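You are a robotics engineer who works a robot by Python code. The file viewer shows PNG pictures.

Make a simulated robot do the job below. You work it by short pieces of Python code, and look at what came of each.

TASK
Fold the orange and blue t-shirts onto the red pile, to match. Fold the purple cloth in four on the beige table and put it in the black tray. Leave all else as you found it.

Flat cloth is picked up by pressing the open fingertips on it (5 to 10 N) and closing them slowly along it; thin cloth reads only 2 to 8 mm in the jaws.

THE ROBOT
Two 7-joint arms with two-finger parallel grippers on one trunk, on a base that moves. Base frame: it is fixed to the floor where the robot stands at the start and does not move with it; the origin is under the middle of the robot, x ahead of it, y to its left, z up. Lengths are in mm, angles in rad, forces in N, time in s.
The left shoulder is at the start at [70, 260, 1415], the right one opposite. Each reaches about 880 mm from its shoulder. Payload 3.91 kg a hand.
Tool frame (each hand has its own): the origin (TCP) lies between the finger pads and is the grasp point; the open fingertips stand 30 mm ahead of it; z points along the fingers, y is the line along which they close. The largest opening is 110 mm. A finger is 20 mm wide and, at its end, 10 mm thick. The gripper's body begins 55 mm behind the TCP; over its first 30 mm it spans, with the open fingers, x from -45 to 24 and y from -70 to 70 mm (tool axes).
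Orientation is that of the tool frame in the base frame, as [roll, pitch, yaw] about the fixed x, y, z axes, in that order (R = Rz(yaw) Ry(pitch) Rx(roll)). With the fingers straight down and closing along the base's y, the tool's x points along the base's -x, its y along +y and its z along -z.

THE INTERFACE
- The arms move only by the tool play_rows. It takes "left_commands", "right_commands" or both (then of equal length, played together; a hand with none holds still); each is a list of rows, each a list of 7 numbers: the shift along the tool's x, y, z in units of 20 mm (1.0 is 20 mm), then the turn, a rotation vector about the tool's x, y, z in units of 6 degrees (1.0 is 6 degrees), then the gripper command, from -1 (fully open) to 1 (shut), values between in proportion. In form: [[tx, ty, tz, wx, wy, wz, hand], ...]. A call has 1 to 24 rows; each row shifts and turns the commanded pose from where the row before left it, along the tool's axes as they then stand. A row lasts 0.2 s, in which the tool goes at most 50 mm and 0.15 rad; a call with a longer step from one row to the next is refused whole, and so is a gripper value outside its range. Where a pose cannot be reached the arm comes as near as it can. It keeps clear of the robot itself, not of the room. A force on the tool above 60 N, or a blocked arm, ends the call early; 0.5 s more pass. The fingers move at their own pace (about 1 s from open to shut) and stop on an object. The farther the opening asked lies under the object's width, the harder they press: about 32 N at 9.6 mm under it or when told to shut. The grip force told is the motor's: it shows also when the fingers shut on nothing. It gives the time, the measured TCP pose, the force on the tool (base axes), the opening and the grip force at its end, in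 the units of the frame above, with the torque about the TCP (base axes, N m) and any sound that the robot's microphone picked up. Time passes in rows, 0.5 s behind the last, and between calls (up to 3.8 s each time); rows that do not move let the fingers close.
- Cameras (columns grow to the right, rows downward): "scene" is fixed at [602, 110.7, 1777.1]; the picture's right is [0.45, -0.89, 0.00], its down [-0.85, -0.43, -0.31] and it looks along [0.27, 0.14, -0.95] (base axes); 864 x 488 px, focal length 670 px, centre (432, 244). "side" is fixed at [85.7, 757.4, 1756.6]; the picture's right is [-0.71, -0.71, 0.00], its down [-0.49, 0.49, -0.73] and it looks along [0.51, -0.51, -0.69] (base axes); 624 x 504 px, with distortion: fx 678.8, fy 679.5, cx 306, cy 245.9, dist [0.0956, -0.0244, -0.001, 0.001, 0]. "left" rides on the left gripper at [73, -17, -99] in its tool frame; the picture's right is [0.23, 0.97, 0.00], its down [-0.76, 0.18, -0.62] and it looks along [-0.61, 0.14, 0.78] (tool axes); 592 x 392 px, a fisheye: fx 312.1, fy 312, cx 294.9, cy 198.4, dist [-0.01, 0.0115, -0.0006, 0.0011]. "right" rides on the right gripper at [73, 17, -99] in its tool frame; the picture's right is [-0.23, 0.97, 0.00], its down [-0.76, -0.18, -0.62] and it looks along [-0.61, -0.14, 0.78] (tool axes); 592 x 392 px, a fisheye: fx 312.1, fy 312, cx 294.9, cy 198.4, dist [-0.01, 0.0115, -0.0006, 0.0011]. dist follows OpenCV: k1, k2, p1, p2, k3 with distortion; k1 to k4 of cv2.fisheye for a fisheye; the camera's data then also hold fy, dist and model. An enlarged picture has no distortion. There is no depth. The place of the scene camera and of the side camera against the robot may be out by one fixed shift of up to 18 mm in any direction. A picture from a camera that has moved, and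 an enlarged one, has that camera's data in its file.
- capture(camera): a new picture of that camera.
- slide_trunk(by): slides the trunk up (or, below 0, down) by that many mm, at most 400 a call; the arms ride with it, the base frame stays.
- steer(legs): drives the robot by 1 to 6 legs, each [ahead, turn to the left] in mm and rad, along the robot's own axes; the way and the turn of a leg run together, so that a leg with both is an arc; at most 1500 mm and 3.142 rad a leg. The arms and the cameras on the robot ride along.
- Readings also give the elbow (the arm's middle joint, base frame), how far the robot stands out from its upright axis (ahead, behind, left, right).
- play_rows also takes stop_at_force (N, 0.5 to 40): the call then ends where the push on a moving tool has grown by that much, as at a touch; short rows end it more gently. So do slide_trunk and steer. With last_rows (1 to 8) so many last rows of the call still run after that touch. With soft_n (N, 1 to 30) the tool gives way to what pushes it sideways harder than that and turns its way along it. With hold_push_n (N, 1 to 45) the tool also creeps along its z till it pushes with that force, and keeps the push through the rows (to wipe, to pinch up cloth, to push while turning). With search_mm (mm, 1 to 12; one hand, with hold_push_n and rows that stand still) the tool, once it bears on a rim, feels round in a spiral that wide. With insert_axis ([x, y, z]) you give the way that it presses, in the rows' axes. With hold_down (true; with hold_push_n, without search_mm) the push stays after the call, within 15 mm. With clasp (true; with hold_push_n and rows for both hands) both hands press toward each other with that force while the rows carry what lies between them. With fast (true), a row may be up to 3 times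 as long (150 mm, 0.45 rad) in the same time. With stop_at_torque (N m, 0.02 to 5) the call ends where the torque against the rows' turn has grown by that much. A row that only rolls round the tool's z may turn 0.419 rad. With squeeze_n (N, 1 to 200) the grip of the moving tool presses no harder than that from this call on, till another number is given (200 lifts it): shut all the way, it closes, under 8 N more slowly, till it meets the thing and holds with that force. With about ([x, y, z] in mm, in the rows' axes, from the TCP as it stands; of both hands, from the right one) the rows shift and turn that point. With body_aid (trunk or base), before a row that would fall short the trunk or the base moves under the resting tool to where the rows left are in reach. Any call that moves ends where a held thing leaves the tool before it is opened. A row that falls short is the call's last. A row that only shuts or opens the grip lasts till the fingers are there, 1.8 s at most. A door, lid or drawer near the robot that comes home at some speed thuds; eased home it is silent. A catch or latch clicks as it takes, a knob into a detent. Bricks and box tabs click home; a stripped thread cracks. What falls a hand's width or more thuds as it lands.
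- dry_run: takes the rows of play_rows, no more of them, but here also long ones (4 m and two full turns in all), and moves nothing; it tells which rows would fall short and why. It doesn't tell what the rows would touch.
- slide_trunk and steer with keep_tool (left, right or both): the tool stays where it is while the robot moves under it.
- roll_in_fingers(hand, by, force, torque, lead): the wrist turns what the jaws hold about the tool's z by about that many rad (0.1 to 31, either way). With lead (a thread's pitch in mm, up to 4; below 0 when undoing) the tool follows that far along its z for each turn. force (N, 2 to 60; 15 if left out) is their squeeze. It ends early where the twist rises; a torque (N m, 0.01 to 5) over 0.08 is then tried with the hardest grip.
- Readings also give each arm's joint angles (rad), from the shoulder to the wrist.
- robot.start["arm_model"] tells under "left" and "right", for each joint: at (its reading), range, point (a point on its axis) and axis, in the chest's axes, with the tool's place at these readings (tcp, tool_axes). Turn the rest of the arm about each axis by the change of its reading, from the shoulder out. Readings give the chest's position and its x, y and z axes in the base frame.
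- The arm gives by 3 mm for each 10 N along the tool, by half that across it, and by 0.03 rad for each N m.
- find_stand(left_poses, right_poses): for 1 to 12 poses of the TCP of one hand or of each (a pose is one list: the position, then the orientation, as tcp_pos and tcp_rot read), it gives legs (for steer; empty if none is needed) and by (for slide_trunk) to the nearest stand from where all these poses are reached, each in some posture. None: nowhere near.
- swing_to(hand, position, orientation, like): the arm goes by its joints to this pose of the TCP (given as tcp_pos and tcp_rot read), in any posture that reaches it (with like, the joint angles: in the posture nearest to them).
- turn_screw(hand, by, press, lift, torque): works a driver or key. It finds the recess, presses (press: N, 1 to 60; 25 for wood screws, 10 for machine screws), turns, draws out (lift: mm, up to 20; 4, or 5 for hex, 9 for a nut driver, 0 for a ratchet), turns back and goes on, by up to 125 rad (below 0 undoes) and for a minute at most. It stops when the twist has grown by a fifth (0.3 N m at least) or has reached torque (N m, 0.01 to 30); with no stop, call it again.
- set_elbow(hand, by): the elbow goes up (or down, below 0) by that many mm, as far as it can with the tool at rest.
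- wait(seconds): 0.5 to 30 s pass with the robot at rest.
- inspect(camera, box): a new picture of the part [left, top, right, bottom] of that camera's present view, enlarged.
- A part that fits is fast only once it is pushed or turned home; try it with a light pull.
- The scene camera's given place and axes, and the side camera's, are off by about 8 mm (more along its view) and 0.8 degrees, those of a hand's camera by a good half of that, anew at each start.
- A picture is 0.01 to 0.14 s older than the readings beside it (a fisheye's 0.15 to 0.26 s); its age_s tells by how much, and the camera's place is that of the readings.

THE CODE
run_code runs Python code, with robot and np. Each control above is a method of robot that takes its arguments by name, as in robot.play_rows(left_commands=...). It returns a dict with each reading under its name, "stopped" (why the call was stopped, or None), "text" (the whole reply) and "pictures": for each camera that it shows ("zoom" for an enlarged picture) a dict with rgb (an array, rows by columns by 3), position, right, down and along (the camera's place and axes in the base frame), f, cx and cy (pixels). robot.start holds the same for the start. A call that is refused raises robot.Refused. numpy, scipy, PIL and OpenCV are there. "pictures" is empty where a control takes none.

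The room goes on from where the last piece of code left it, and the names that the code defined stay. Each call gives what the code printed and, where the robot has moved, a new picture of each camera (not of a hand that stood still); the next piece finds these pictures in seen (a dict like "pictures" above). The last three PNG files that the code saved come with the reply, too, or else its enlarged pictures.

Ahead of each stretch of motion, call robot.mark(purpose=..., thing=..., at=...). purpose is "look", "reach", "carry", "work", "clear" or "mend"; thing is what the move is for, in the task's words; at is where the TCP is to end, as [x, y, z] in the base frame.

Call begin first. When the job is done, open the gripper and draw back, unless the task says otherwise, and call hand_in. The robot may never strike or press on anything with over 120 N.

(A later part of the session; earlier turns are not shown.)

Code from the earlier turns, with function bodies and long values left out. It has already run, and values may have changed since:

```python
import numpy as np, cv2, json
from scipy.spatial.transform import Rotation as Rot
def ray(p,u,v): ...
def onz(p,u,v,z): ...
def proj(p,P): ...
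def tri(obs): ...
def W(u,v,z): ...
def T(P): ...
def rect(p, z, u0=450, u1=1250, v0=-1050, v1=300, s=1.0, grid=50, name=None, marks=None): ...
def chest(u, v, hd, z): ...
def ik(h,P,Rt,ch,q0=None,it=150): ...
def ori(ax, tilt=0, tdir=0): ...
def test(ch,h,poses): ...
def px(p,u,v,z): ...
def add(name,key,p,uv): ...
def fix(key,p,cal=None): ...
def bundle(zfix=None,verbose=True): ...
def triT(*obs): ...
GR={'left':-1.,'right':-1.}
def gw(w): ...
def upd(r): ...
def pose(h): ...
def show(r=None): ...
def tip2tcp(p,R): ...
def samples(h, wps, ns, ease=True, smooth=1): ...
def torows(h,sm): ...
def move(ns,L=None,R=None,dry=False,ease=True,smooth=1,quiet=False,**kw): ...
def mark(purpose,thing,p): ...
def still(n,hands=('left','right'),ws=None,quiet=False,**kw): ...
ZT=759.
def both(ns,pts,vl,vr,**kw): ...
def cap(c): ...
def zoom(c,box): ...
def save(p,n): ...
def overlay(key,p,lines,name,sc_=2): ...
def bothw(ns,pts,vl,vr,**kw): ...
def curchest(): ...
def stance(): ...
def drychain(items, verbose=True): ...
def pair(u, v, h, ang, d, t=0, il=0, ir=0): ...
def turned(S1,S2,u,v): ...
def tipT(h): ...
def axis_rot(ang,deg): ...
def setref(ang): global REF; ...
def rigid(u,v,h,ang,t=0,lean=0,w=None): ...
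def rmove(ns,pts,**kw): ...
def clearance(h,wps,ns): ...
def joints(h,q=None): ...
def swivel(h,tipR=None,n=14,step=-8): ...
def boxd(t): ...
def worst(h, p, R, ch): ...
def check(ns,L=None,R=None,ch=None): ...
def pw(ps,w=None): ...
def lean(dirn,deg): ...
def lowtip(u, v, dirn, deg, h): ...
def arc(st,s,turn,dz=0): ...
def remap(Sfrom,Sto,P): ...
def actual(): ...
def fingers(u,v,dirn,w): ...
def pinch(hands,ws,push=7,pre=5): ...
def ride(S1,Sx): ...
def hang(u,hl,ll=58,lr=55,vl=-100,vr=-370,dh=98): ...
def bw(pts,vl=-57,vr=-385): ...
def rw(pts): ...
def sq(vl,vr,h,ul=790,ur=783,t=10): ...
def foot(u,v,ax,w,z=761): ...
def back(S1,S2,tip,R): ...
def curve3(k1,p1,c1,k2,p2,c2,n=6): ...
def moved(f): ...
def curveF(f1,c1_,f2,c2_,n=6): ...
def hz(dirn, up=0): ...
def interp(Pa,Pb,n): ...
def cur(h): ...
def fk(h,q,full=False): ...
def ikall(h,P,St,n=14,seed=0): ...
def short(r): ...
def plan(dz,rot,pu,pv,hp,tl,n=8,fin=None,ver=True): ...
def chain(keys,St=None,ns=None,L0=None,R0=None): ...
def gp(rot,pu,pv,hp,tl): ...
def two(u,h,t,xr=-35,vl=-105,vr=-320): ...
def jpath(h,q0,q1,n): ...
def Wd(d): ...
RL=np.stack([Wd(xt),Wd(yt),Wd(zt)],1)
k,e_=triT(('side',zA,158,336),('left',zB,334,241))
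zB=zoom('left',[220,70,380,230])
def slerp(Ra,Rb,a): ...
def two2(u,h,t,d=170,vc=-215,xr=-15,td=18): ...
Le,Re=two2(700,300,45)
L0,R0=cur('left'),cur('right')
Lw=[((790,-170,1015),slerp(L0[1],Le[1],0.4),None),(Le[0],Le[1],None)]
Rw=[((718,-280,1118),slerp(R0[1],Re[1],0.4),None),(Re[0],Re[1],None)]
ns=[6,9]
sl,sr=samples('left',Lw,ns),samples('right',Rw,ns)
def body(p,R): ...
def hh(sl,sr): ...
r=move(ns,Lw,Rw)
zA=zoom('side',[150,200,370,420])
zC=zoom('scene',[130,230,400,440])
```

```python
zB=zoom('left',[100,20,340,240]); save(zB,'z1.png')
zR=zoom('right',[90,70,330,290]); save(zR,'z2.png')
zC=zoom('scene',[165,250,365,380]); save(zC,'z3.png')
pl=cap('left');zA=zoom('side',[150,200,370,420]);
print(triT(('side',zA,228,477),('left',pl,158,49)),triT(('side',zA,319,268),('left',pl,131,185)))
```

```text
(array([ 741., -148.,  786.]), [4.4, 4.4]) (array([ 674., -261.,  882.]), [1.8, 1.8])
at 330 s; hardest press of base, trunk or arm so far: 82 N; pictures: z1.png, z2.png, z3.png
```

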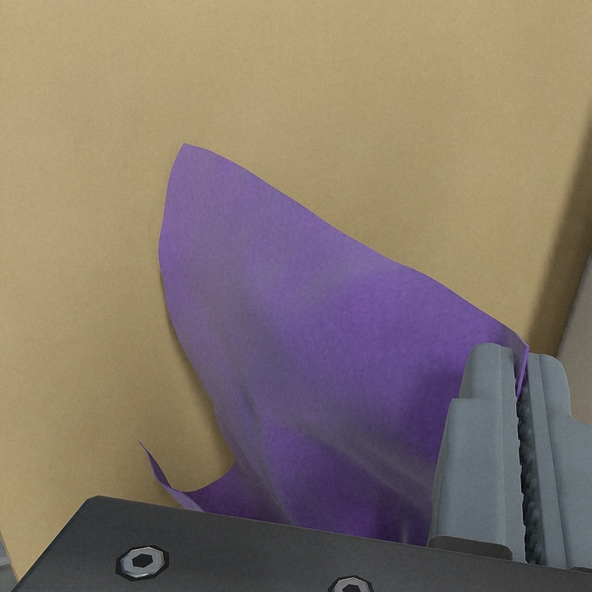

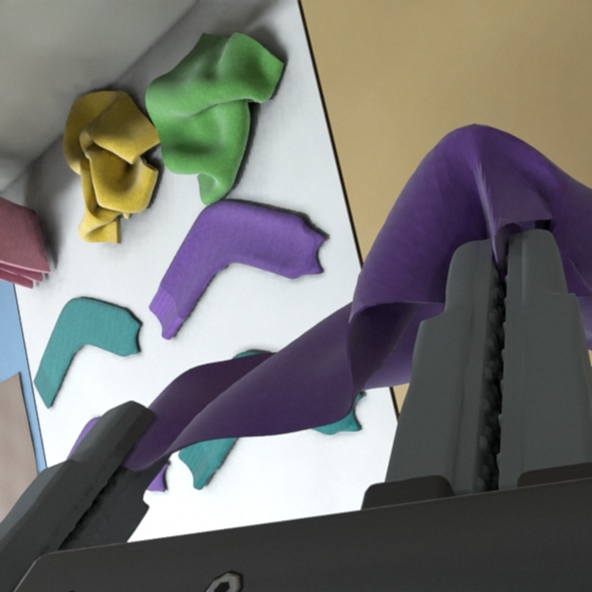

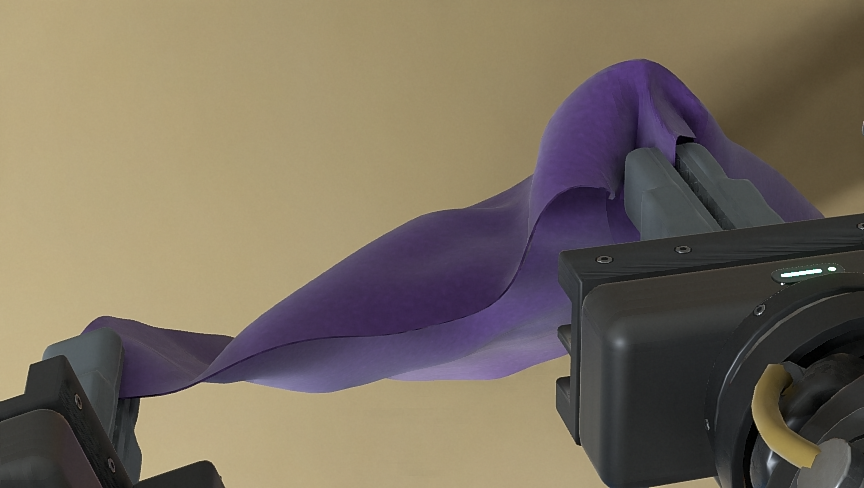

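```python
fc=fix('scene',zC);fr=fix('right',zR)
c1_=[(122,399),(170,392),(250,355),(330,338),(410,331),(480,312),(512,280),(530,228),(548,198),(580,187),(612,192)]
c2_=[(125,468),(150,465),(190,443),(250,434),(320,425),(352,400),(348,350),(352,315),(375,303),(440,303)]
def dens(c,m):
    c=np.array(c,float);s=np.r_[0,np.cumsum(np.linalg.norm(np.diff(c,axis=0),axis=1))];t=np.linspace(0,s[-1],m)
    return np.stack([np.interp(t,s,c[:,0]),np.interp(t,s,c[:,1])],1)
curveF(fc,c1_,fr,c2_,12)
zR2=zoom('right',[250,70,450,250]); save(zR2,'z1.png')
zA2=zoom('side',[195,200,295,330]); save(zA2,'z2.png')
```

```text
[122. 399.] [349. 358.] [723. -97. 915.] [0.2, 0.2]
[173. 391.] [139. 466.] [ 681. -158. 1076.] [0.1, 0.1]
[220. 369.] [132. 467.] [ 680. -174. 1087.] [0.0, 0.0]
[269. 351.] [135. 467.] [ 678. -190. 1094.] [0.0, 0.0]
[320. 340.] [210. 440.] [ 681. -200. 1078.] [0.0, 0.0]
[372. 334.] [256. 433.] [ 679. -213. 1072.] [0.0, 0.0]
[423. 327.] [298. 428.] [ 677. -227. 1069.] [0.0, 0.0]
[473. 314.] [319. 425.] [ 675. -242. 1075.] [0.3, 0.3]
[512. 280.] [280. 430.] [ 675. -258. 1099.] [0.0, 0.0]
[529. 231.] [349. 340.] [ 692. -264. 1079.] [0.1, 0.1]
[561. 193.] [373. 304.] [ 698. -276. 1082.] [0.8, 0.8]
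[612. 192.] [401. 303.] [ 693. -290. 1089.] [0.0, 0.0]
at 330 s; hardest press of base, trunk or arm so far: 82 N; pictures: z1.png, z2.png
```

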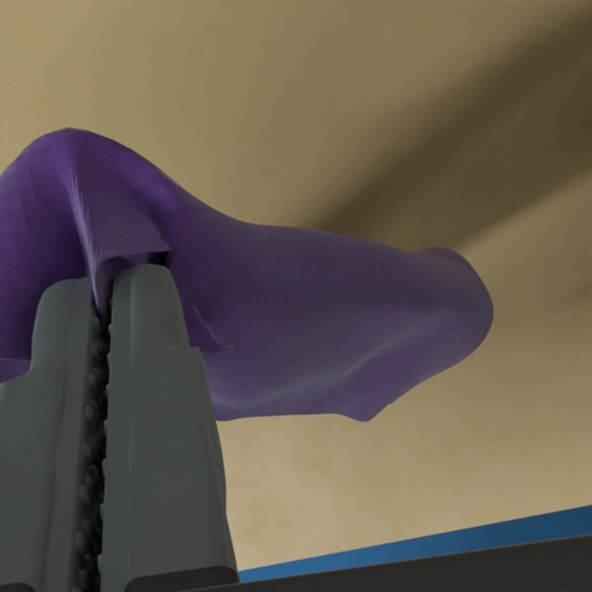

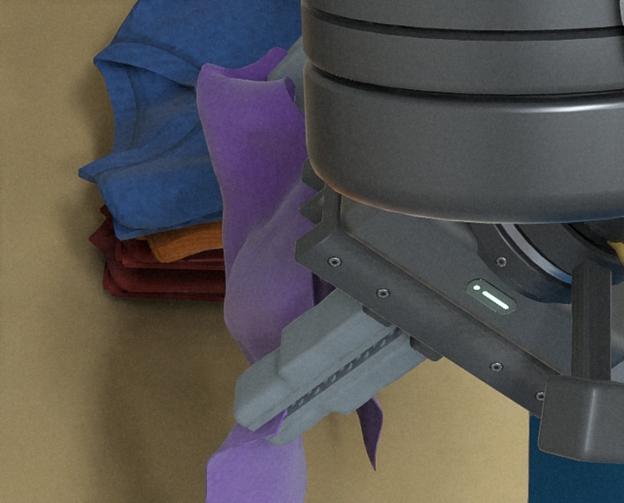

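```python
for (u,h,tl,xr,t,td) in[(730,305,30,20,15,30),(730,305,30,25,20,60),(760,305,30,20,15,30),(730,305,35,20,25,40),(730,305,35,35,25,70)]:
    Lw=[((u,-118,ZT+h),ori(90,tl,0),None)];Rw=[((u,-313,ZT+h),ori(xr,t,td),None)]
    print((u,h,tl,xr,t,td));check(9,Lw,Rw);d=move(9,Lw,Rw,dry=True);print(hh(samples('left',Lw,[9]),samples('right',Rw,[9])))
```

```text
(730, 305, 30, 20, 15, 30)
left worst-case elbow 304 (row 1 ) j5 226 (row 9 ) hand 191 (row 9 ) body over table 313
right worst-case elbow 97 (row 1 ) j5 219 (row 9 ) hand 140 (row 9 ) body over table 310
left max step 5.3 0.034
right max step 6.2 0.103
every row is in reach
[56, 60, 65, 71, 73, 73, 73, 73, 73]
(730, 305, 30, 25, 20, 60)
left worst-case elbow 304 (row 1 ) j5 226 (row 9 ) hand 191 (row 9 ) body over table 313
right worst-case elbow 94 (row 2 ) j5 206 (row 9 ) hand 135 (row 9 ) body over table 310
left max step 5.3 0.034
right max step 6.5 0.108
every row is in reach
[57, 63, 71, 79, 84, 86, 88, 90, 91]
(760, 305, 30, 20, 15, 30)
left worst-case elbow 304 (row 1 ) j5 204 (row 8 ) hand 161 (row 9 ) body over table 313
right worst-case elbow 97 (row 1 ) j5 191 (row 9 ) hand 112 (row 9 ) body over table 310
left max step 9.1 0.034
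right max step 10.0 0.103
every row is in reach
[56, 60, 65, 71, 73, 73, 73, 73, 73]
(730, 305, 35, 20, 25, 40)
left worst-case elbow 304 (row 1 ) j5 240 (row 9 ) hand 200 (row 9 ) body over table 313
right worst-case elbow 95 (row 1 ) j5 235 (row 9 ) hand 156 (row 9 ) body over table 309
left max step 5.0 0.023
right max step 5.9 0.089
every row is in reach
[57, 61, 68, 75, 81, 83, 85, 87, 88]
(730, 305, 35, 35, 25, 70)
left worst-case elbow 304 (row 1 ) j5 240 (row 9 ) hand 200 (row 9 ) body over table 313
right worst-case elbow 88 (row 3 ) j5 211 (row 9 ) hand 138 (row 9 ) body over table 309
left max step 5.0 0.023
right max step 6.7 0.123
every row is in reach
[58, 66, 76, 86, 90, 94, 98, 102, 104]
at 330 s; hardest press of base, trunk or arm so far: 82 N; pictures: scene, side
```

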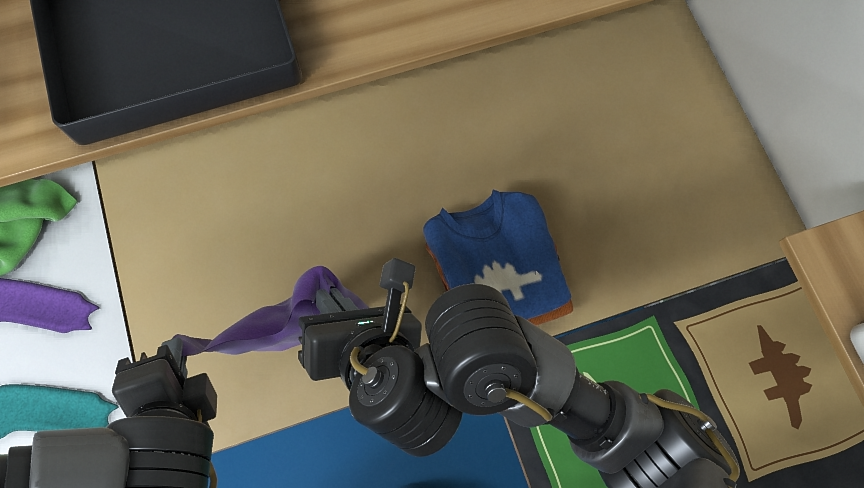

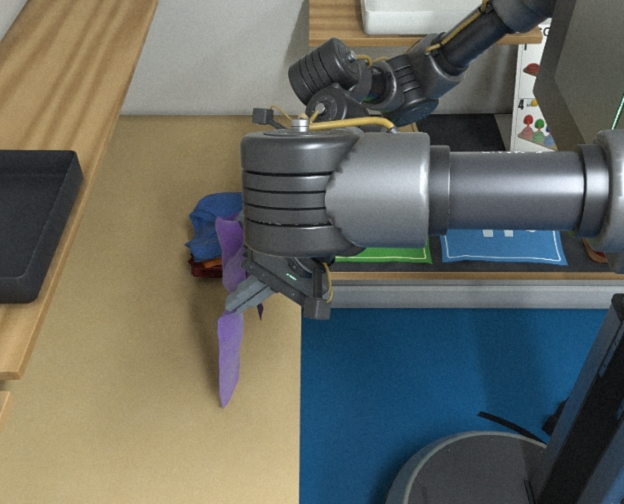

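```python
Lw=[((725,-118,ZT+310),ori(90,30,0),None)];Rw=[((725,-308,ZT+310),ori(22,12,30),None)]
d=move(9,Lw,Rw,dry=True)
if 'every row' in d['text']: r=move(9,Lw,Rw)
actual()
zA=zoom('side',[150,200,370,420]); save(zA,'z1.png')
zR=zoom('right',[150,60,450,300]); save(zR,'z2.png')
zB=zoom('left',[100,20,380,260]); save(zB,'z3.png')
```

```text
left max step 4.9 0.034
right max step 5.9 0.111
every row is in reach
t 332.5 stopped None
  left tcp [ 710.4 -118.1 1094.9] tip [ 725.5 -118.1 1069. ] z [ 0.5   0.   -0.86] x [-0.  1. -0.] F [-0.4 -0.   0.3] w 1.7 gf 32.2 q [1.64, 0.12, -2.02, 1.78, -1.16, -0.55, 1.66] elb [ 601.   89. 1438.]
  right tcp [ 720.  -310.9 1098. ] tip [ 725.4 -307.7 1068.7] z [ 0.18  0.11 -0.98] x [0.91 0.36 0.2 ] F [-1.  -0.7  1.1] w 2.1 gf 7.9 q [1.35, 0.35, -1.41, 1.55, -1.48, -0.33, -0.81] elb [ 578. -552. 1347.]
   ["left joints allow a turn about the tool's z of: [4.887, -1.396]", "right joints allow a turn about the tool's z of: [3.665, -2.269]", 'hardest press of base, trunk or arm so far: 82 N', 'stops so far: 2']
{'left': [('elb', 410, 'shelfW'), ('j5', 370, 'tray'), ('j6', 340, 'tray')], 'right': [('elb', 327, 'tray2'), ('j5', 316, 'tray'), ('j6', 283, 'tray')]}
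at 333 s; hardest press of base, trunk or arm so far: 82 N; pictures: scene, right, left, side, z1.png, z2.png, z3.png
```

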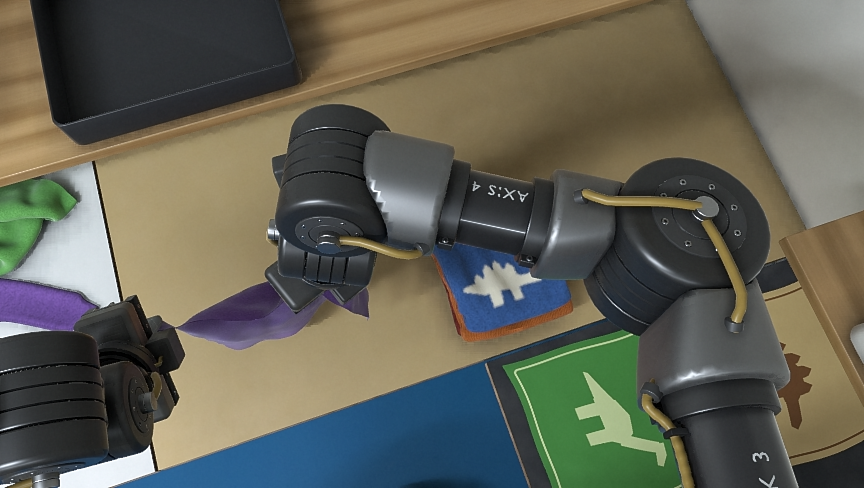

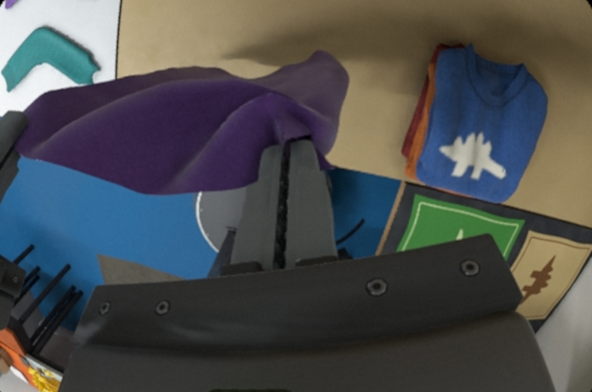

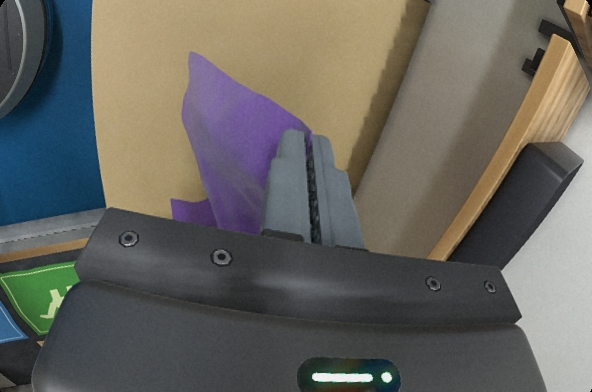

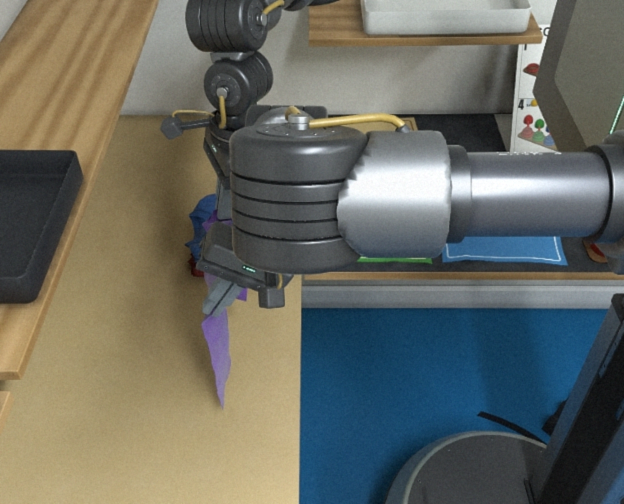

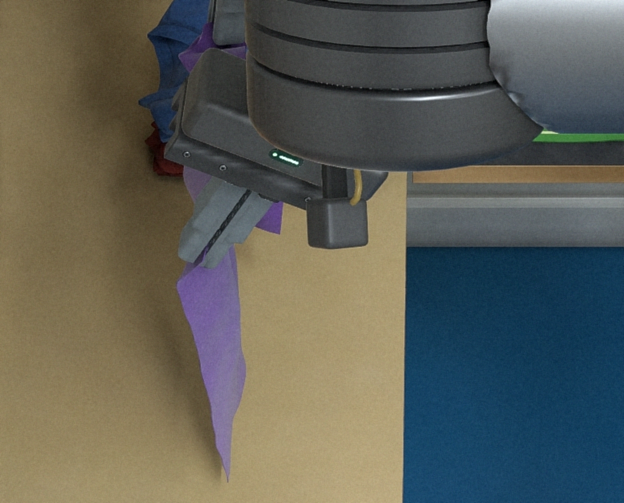

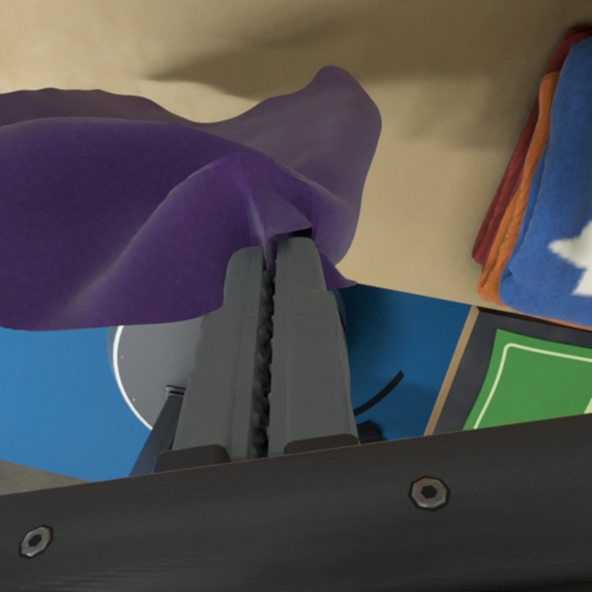

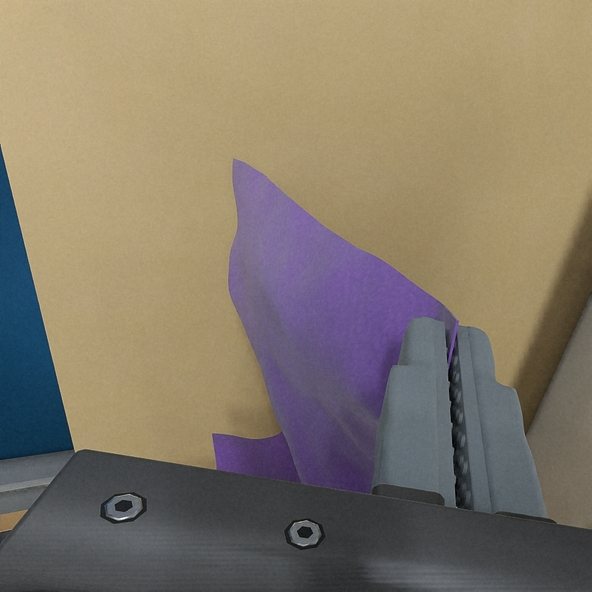

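```python
zC=zoom('scene',[150,255,390,390]); save(zC,'z1.png')
print('K3',triT(('side',zA,228,483),('left',zB,233,158)),'K2',triT(('side',zA,280,234),('left',zB,212,434)))
ps=cap('scene');pr=cap('right')
print('K2 scene',triT(('scene',ps,369,318),('left',zB,212,434)), triT(('scene',ps,369,318),('side',zA,280,234)))
zR=zoom('right',[0,20,380,220]); save(zR,'z2.png')
```

```text
K3 (array([ 741., -146.,  778.]), [2.8, 2.8]) K2 (array([ 706., -306.,  871.]), [2.8, 2.8])
K2 scene (array([ 712., -338.,  838.]), [0.6, 0.6]) (array([ 712., -338.,  830.]), [1.3, 1.3])
at 333 s; hardest press of base, trunk or arm so far: 82 N; pictures: z1.png, z2.png
```

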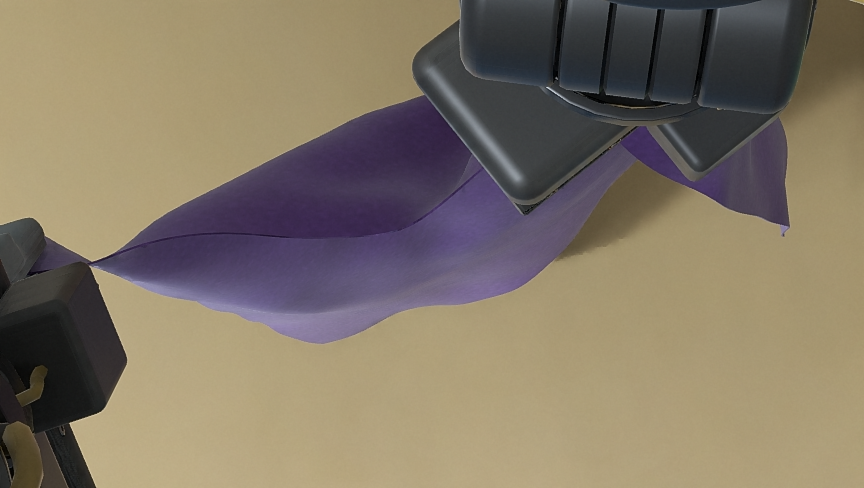

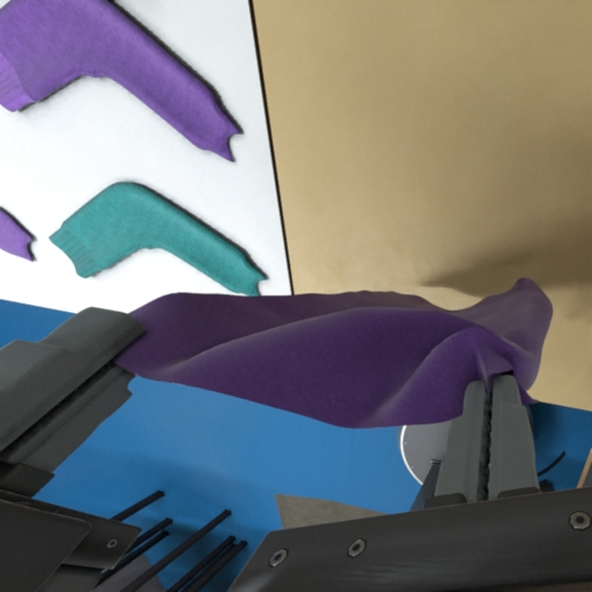

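```python
fc=fix('scene',zC);fr=fix('right',zR)
curveF(fc,[(92,263),(150,241),(250,235),(330,238),(400,229),(440,205),(478,168)],fr,[(130,377),(200,388),(280,408),(350,427),(420,425),(452,418)],9)
print(tipT('left').round(),tipT('right').round())
for q in[(130,377),(200,388),(280,408),(350,427),(420,425),(452,418)]: print(q,[T(onz(fr,*q,zz)).round().tolist() for zz in(1055,1070,1085)])
```

```text
[ 92. 263.] [133. 377.] [ 710. -148. 1094.] [0.0, 0.0]
[140. 245.] [163. 382.] [ 710. -163. 1094.] [0.0, 0.0]
[191. 239.] [201. 388.] [ 708. -176. 1091.] [0.2, 0.2]
[243. 235.] [238. 398.] [ 705. -190. 1088.] [0.1, 0.1]
[294. 237.] [276. 407.] [ 701. -203. 1083.] [0.2, 0.2]
[345. 236.] [308. 416.] [ 698. -217. 1080.] [0.0, 0.0]
[397. 229.] [337. 424.] [ 695. -231. 1079.] [0.3, 0.3]
[441. 204.] [364. 427.] [ 698. -246. 1081.] [0.0, 0.0]
[478. 168.] [386. 426.] [ 703. -259. 1086.] [0.2, 0.2]
[ 725. -118. 1069.] [ 725. -308. 1069.]
(130, 377) [[687.0, -92.0, 1055.0], [696.0, -113.0, 1070.0], [704.0, -135.0, 1085.0]]
(200, 388) [[688.0, -134.0, 1055.0], [697.0, -151.0, 1070.0], [705.0, -169.0, 1085.0]]
(280, 408) [[684.0, -181.0, 1055.0], [693.0, -194.0, 1070.0], [702.0, -207.0, 1085.0]]
(350, 427) [[680.0, -223.0, 1055.0], [689.0, -232.0, 1070.0], [698.0, -240.0, 1085.0]]
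(420, 425) [[690.0, -266.0, 1055.0], [698.0, -270.0, 1070.0], [706.0, -275.0, 1085.0]]
(452, 418) [[698.0, -285.0, 1055.0], [705.0, -287.0, 1070.0], [713.0, -290.0, 1085.0]]
at 333 s; hardest press of base, trunk or arm so far: 82 N; pictures: none, as the robot has not moved
```

```python
def two3(u,h,tl,xr,t,td,dh=20,du=0,vl=-118,vr=-309): return ((u,vl,ZT+h),ori(90,tl,0)),((u+du,vr,ZT+h-dh),ori(xr,t,td))
S=stance();print(S)
for db in(0,-45):
  St=(S[0]+db,S[1],S[2],S[3])
  for u0,tl,t in((600,35,20),(620,35,20),(640,30,15)):
    print(db,u0,tl,t)
    chain([two3(u0,300,tl,22,t,30),two3(720,200,30,22,t,20),two3(830,110,35,22,28,10),two3(760,120,35,10,20,10),two3(650,15,40,0,10,20,dh=0)],St=St,ns=[5,4,4,3,4])
```

```text
(np.float64(151.7), np.float64(-188.4), np.float64(-0.2), np.float64(1423.4))
0 600 35 20
every row is in reach
     [298, 119, 143, 35] [96, 93, 100, 87]
0 620 35 20
every row is in reach
     [298, 119, 143, 35] [101, 93, 100, 87]
0 640 30 15
every row is in reach
     [298, 119, 143, 35] [118, 93, 100, 87]
-45 600 35 20
every row is in reach
     [341, 119, 143, 35] [107, 93, 100, 87]
-45 620 35 20
every row is in reach
     [341, 119, 143, 35] [113, 93, 100, 87]
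-45 640 30 15
every row is in reach
     [341, 119, 143, 35] [132, 93, 100, 87]
at 333 s; hardest press of base, trunk or arm so far: 82 N; pictures: scene, side
```

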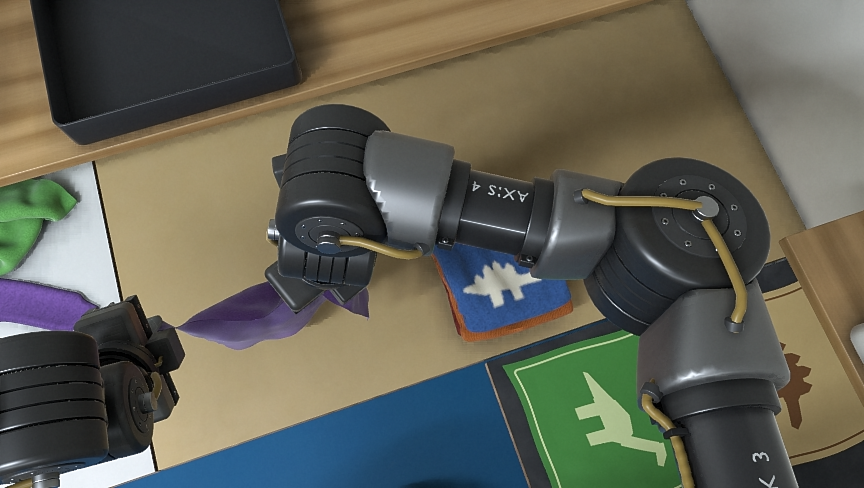

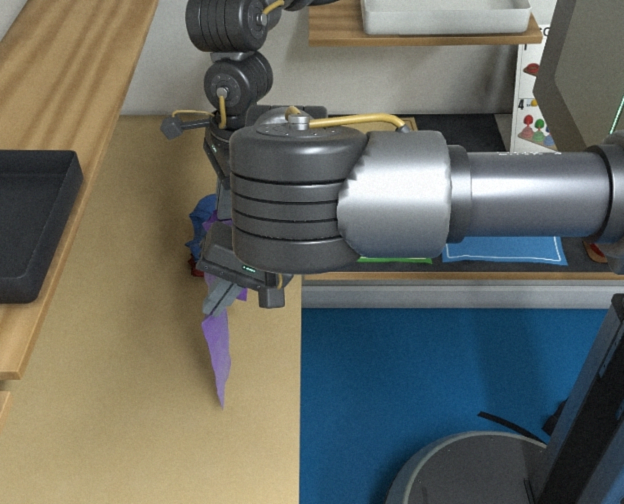

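```python
kw=dict(vl=-100,vr=-292)
ks=[two3(612,303,35,22,16,30,**kw),two3(730,215,32,22,18,20,**kw),two3(845,128,35,22,26,15,**kw)]
Lw,Rw=pw(ks);ns=[7,6,7]
check(ns,Lw,Rw);d=move(ns,Lw,Rw,dry=True);print(hh(samples('left',Lw,ns),samples('right',Rw,ns)))
if 'every row' in d['text']:
    mark('work','purple cloth',(830,-196,ZT+150))
    r=move(ns,Lw,Rw);actual()
    zA=zoom('side',[100,240,340,460]); save(zA,'z1.png')
    zC=zoom('scene',[130,180,430,440]); save(zC,'z2.png')
```

```text
left worst-case elbow 298 (row 16 ) j5 106 (row 20 ) hand 120 (row 20 ) body over table 157
right worst-case elbow 123 (row 7 ) j5 84 (row 20 ) hand 72 (row 20 ) body over table 161
left max step 24.6 0.013
right max step 24.4 0.023
every row is in reach
[66, 67, 68, 69, 70, 72, 73, 73, 72, 72, 71, 70, 69, 69, 69, 69, 69, 69, 69, 69]
t 337.5 stopped None
  left tcp [827.3 -99.3 912.1] tip [844.3 -99.2 887.4] z [ 0.57  0.   -0.82] x [0. 1. 0.] F [-0.1 -0.   0.4] w 1.7 gf 31.4 q [1.24, 0.02, -2.18, 0.92, -0.56, -0.44, 0.98] elb [ 576.   52. 1286.]
  right tcp [ 831.7 -295.7  893.9] tip [ 844.4 -292.4  866.9] z [ 0.42  0.11 -0.9 ] x [0.83 0.35 0.43] F [-0.6 -0.4  1. ] w 2.1 gf 8.1 q [1.15, 0.07, -1.92, 0.72, -0.6, -0.21, -1.28] elb [ 562. -446. 1260.]
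   ["left joints allow a turn about the tool's z of: [4.189, -4.538]", "right joints allow a turn about the tool's z of: [5.236, -2.269]", 'hardest press of base, trunk or arm so far: 82 N', 'stops so far: 2']
{'left': [('elb', 370, 'shelfW'), ('j5', 236, 'shelf'), ('j6', 217, 'shelf')], 'right': [('elb', 373, 'shelf2'), ('j5', 208, 'shelf'), ('j6', 184, 'shelf')]}
at 338 s; hardest press of base, trunk or arm so far: 82 N; pictures: scene, right, left, side, z1.png, z2.png
```

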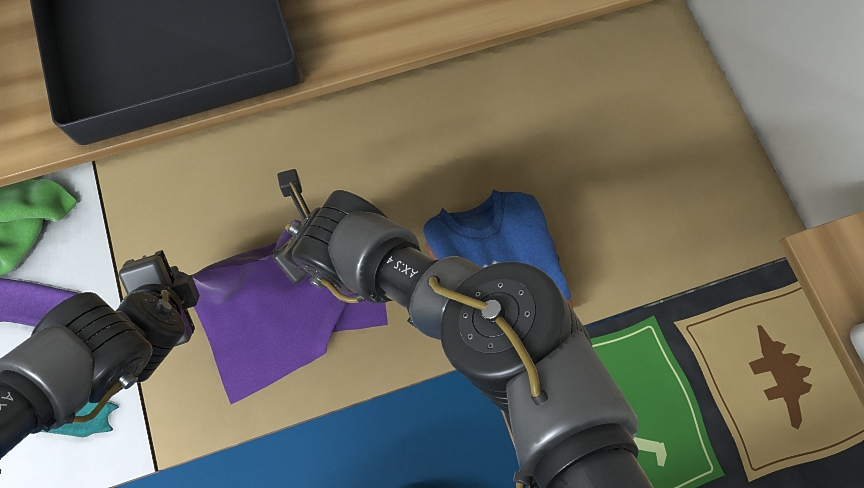

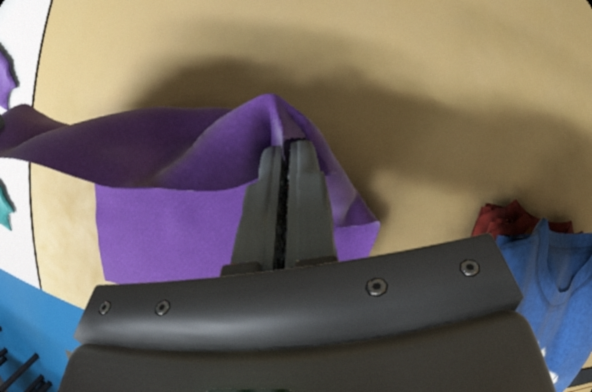

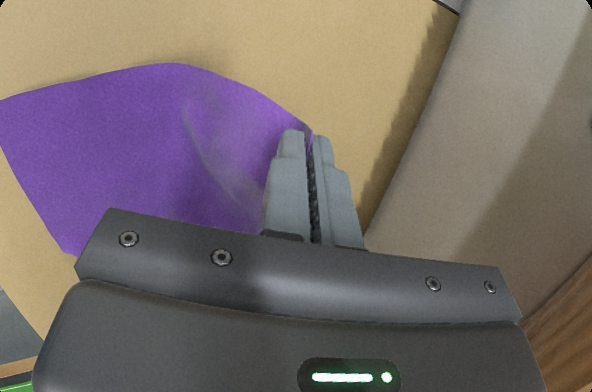

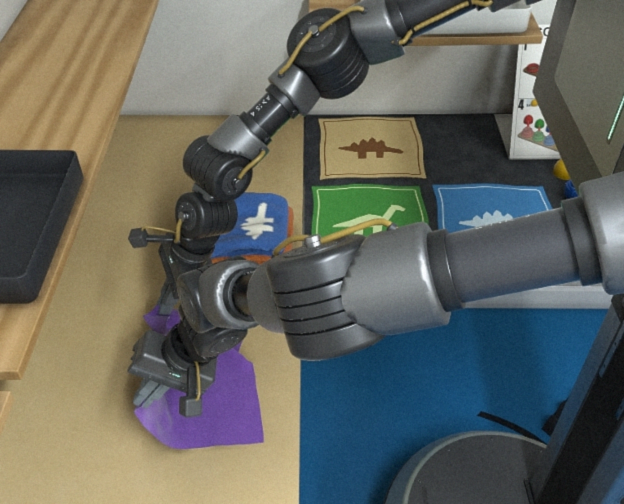

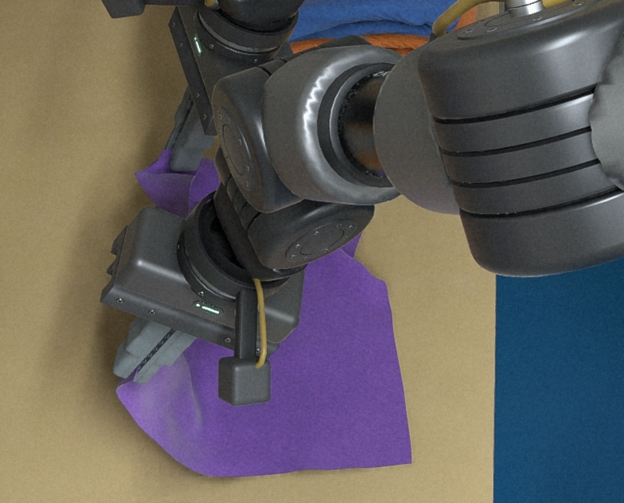

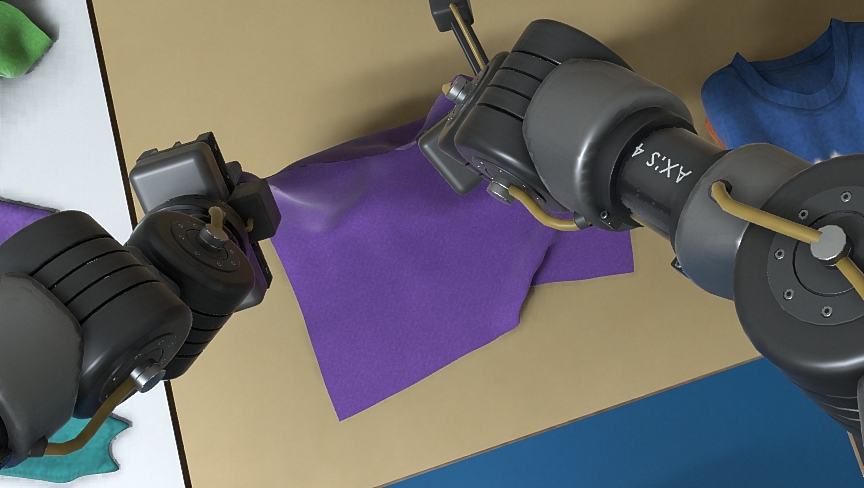

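```python
zC=zoom('scene',[180,225,400,415])
rect(fix('scene',zC),761,610,900,-430,-50,2.6,20,'rect.png');
zC2=zoom('scene',[300,285,400,370]); save(zC2,'z1.png')
zR=zoom('right',[230,70,430,290]); save(zR,'z2.png')
```

```text
at 338 s; hardest press of base, trunk or arm so far: 82 N; pictures: rect.png, z1.png, z2.png
```

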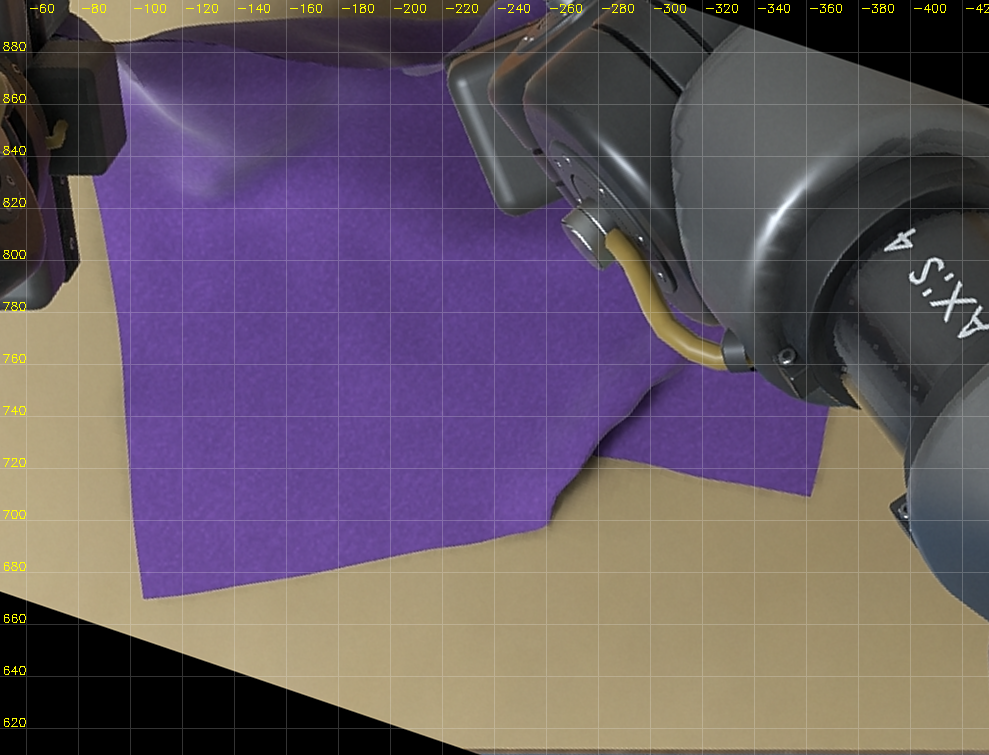

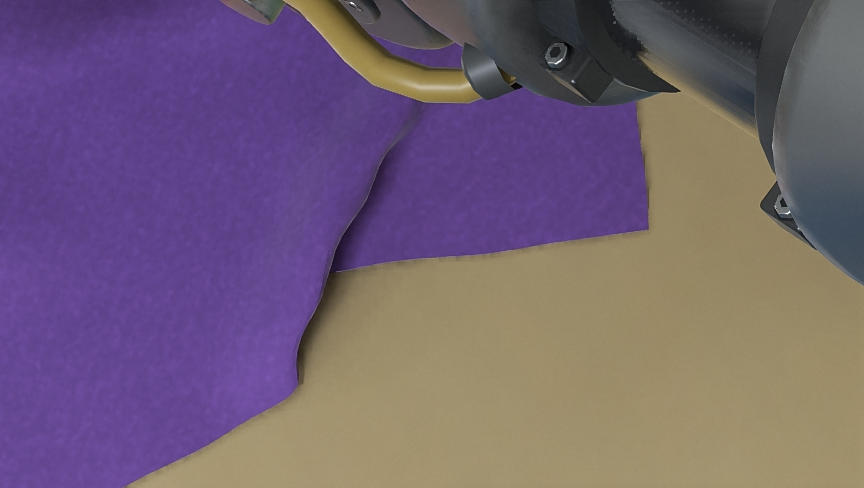

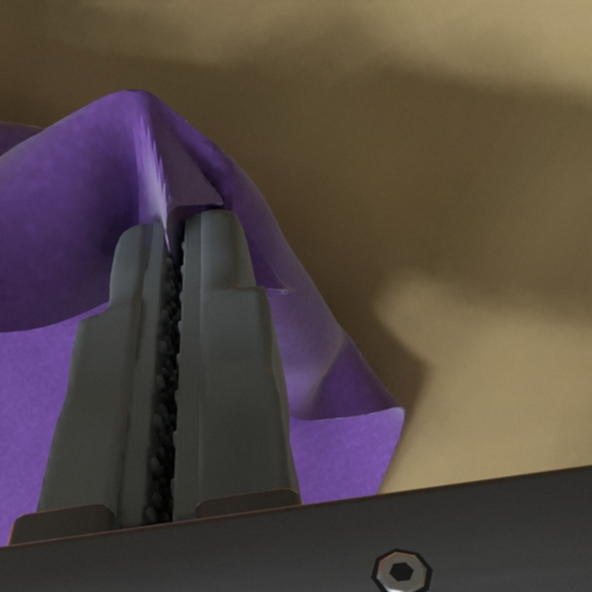

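```python
S=stance();print(S)
for db,dz in((0,0),(0,-150),(0,-220),(100,-100),(100,-150),(130,-60)):
    St=(S[0]+db,S[1],S[2],S[3]+dz);print(db,dz)
    chain([(cur('left'),cur('right')),two3(905,72,42,22,38,10,**kw),two3(958,22,48,22,48,5,dh=-8,du=-20,**kw),
           (((820,-115,ZT+2),ori(90,15,0)),((820,-385,ZT+2),ori(-90,15,0))),(((780,-115,ZT+160),ori(90,20,0)),((780,-385,ZT+160),ori(-90,20,0)))],St=St,ns=[1,3,3,8,4],L0=cur('left'),R0=cur('right'))
```

```text
(np.float64(151.3), np.float64(-188.7), np.float64(-0.2), np.float64(1424.2))
0 0
left hand would fall short: row 4, 5, 6, 7, 8, 9, 10, 11, 12, 13, 14, 15, 16 (row 4: the arm is stretched; short by 23.0 mm and 0.035 rad; another pos | right hand would fall short: row 3, 4, 5, 6, 7, 8, 9, 10, 11, 12, 13, 14, 15 (row 3: joint 3 at its end (1 is at the shoulder); short by 8.0 mm and 0.
     [298, 65, 118, 27] [142, 57, 72, 40]
0 -150
every row is in reach
     [268, 68, 118, 27] [84, 67, 72, 40]
0 -220
every row is in reach
     [264, 71, 118, 27] [71, 74, 72, 40]
100 -100
every row is in reach
     [177, 65, 118, 27] [56, 57, 72, 40]
100 -150
every row is in reach
     [169, 67, 118, 27] [45, 60, 72, 40]
130 -60
every row is in reach
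     [157, 64, 118, 27] [56, 57, 72, 40]
at 338 s; hardest press of base, trunk or arm so far: 82 N; pictures: scene, side
```

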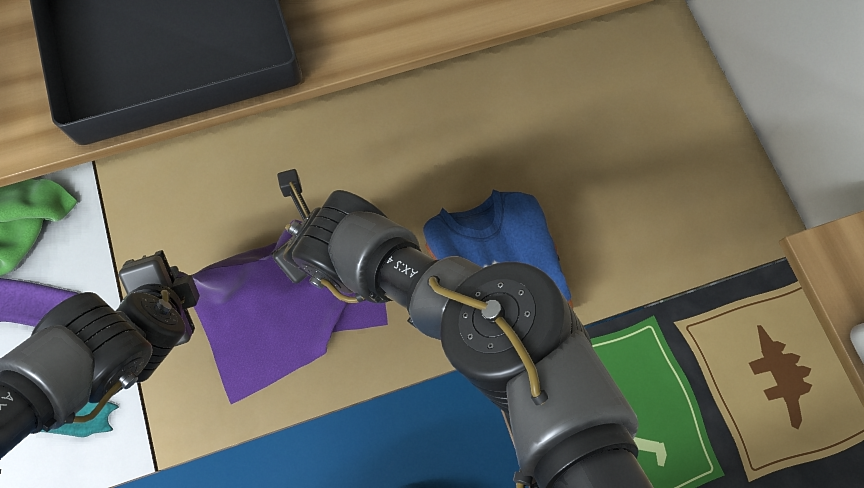

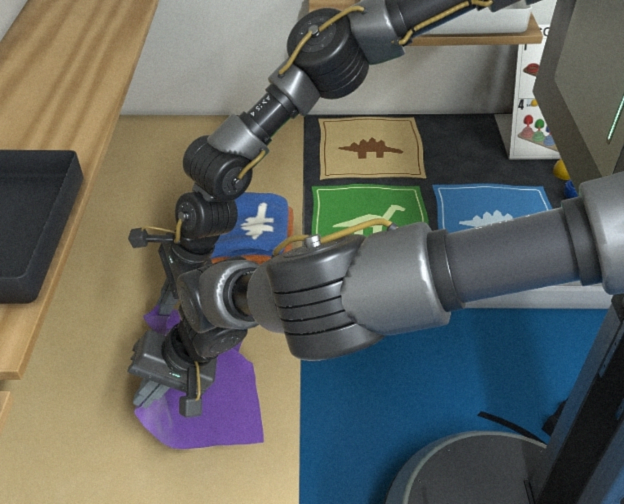

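```python
r=upd(robot.slide_trunk(by=-160,keep_tool='both')); show(r); actual()
ks=[two3(903,74,42,-15,38,8,dh=12,du=-5,**kw),two3(956,22,48,-55,46,0,dh=-12,du=-22,**kw)]
Lw,Rw=pw(ks);ns=[6,6]
check(ns,Lw,Rw);d=move(ns,Lw,Rw,dry=True);print(hh(samples('left',Lw,ns),samples('right',Rw,ns)))
if 'every row' in d['text']:
    mark('work','purple cloth',(930,-196,ZT+45))
    r=move(ns,Lw,Rw);actual()
    zA=zoom('side',[40,260,300,480]); save(zA,'z1.png')
    zC=zoom('scene',[130,140,430,420]); save(zC,'z2.png')
    zR=zoom('right',[150,0,450,290]); save(zR,'z3.png')
```

```text
t 340.8 stopped None
  left tcp [827.9 -99.1 912.5] tip [844.9 -99.1 887.8] z [ 0.57  0.   -0.82] x [0. 1. 0.] F [-0.4 -0.   0.4] w 1.7 gf 31.7 q [1.54, 0.15, -2.01, 1.34, -0.91, -0.49, 1.16] elb [ 600.  100. 1240.]
  right tcp [ 831.5 -295.4  895.2] tip [ 844.2 -292.   868.2] z [ 0.42  0.11 -0.9 ] x [0.83 0.35 0.43] F [-0.6 -0.1  1.1] w 2.1 gf 7.6 q [1.44, 0.24, -1.8, 1.21, -0.93, -0.33, -1.04] elb [ 591. -509. 1206.]
   ['hardest press of base, trunk or arm so far: 82 N', 'stops so far: 2']
{'left': [('elb', 337, 'shelfW'), ('j5', 229, 'tray'), ('j6', 216, 'shelf')], 'right': [('elb', 293, 'shelf2'), ('j5', 200, 'shelf'), ('j6', 185, 'shelf')]}
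left worst-case elbow 267 (row 2 ) j5 72 (row 8 ) hand 118 (row 3 ) body over table 27
right worst-case elbow 165 (row 1 ) j5 67 (row 6 ) hand 71 (row 1 ) body over table 33
left max step 15.0 0.024
right max step 13.2 0.129
every row is in reach
[70, 71, 74, 71, 65, 60, 59, 56, 56, 56, 56, 56]
t 343.8 stopped None
  left tcp [ 933.4 -100.4  801. ] tip [ 955.8 -100.4  781. ] z [ 0.75  0.   -0.67] x [0. 1. 0.] F [-0.2  0.2  0.6] w 1.7 gf 31.9 q [1.18, -0.13, -2.17, 0.39, -0.37, -0.28, 0.74] elb [ 558.   -5. 1103.]
  right tcp [ 912.3 -292.7  812.8] tip [ 933.8 -292.7  791.9] z [ 0.72  0.   -0.7 ] x [ 0.4  -0.82  0.41] F [-0.5 -0.4  1.1] w 2.1 gf 7.5 q [1.07, 0.1, -1.5, 0.76, -0.35, -0.65, -0.46] elb [ 554. -457. 1083.]
   ["left joints allow a turn about the tool's z of: [4.014, -4.712]", "right joints allow a turn about the tool's z of: [3.491, -3.491]", 'hardest press of base, trunk or arm so far: 82 N', 'stops so far: 2']
{'left': [('elb', 377, 'shelf'), ('j5', 212, 'shelf'), ('j6', 212, 'shelf')], 'right': [('elb', 328, 'shelf2'), ('j5', 218, 'shelf'), ('j6', 210, 'shelf')]}
at 344 s; hardest press of base, trunk or arm so far: 82 N; pictures: scene, right, left, side, z1.png, z2.png, z3.png
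```

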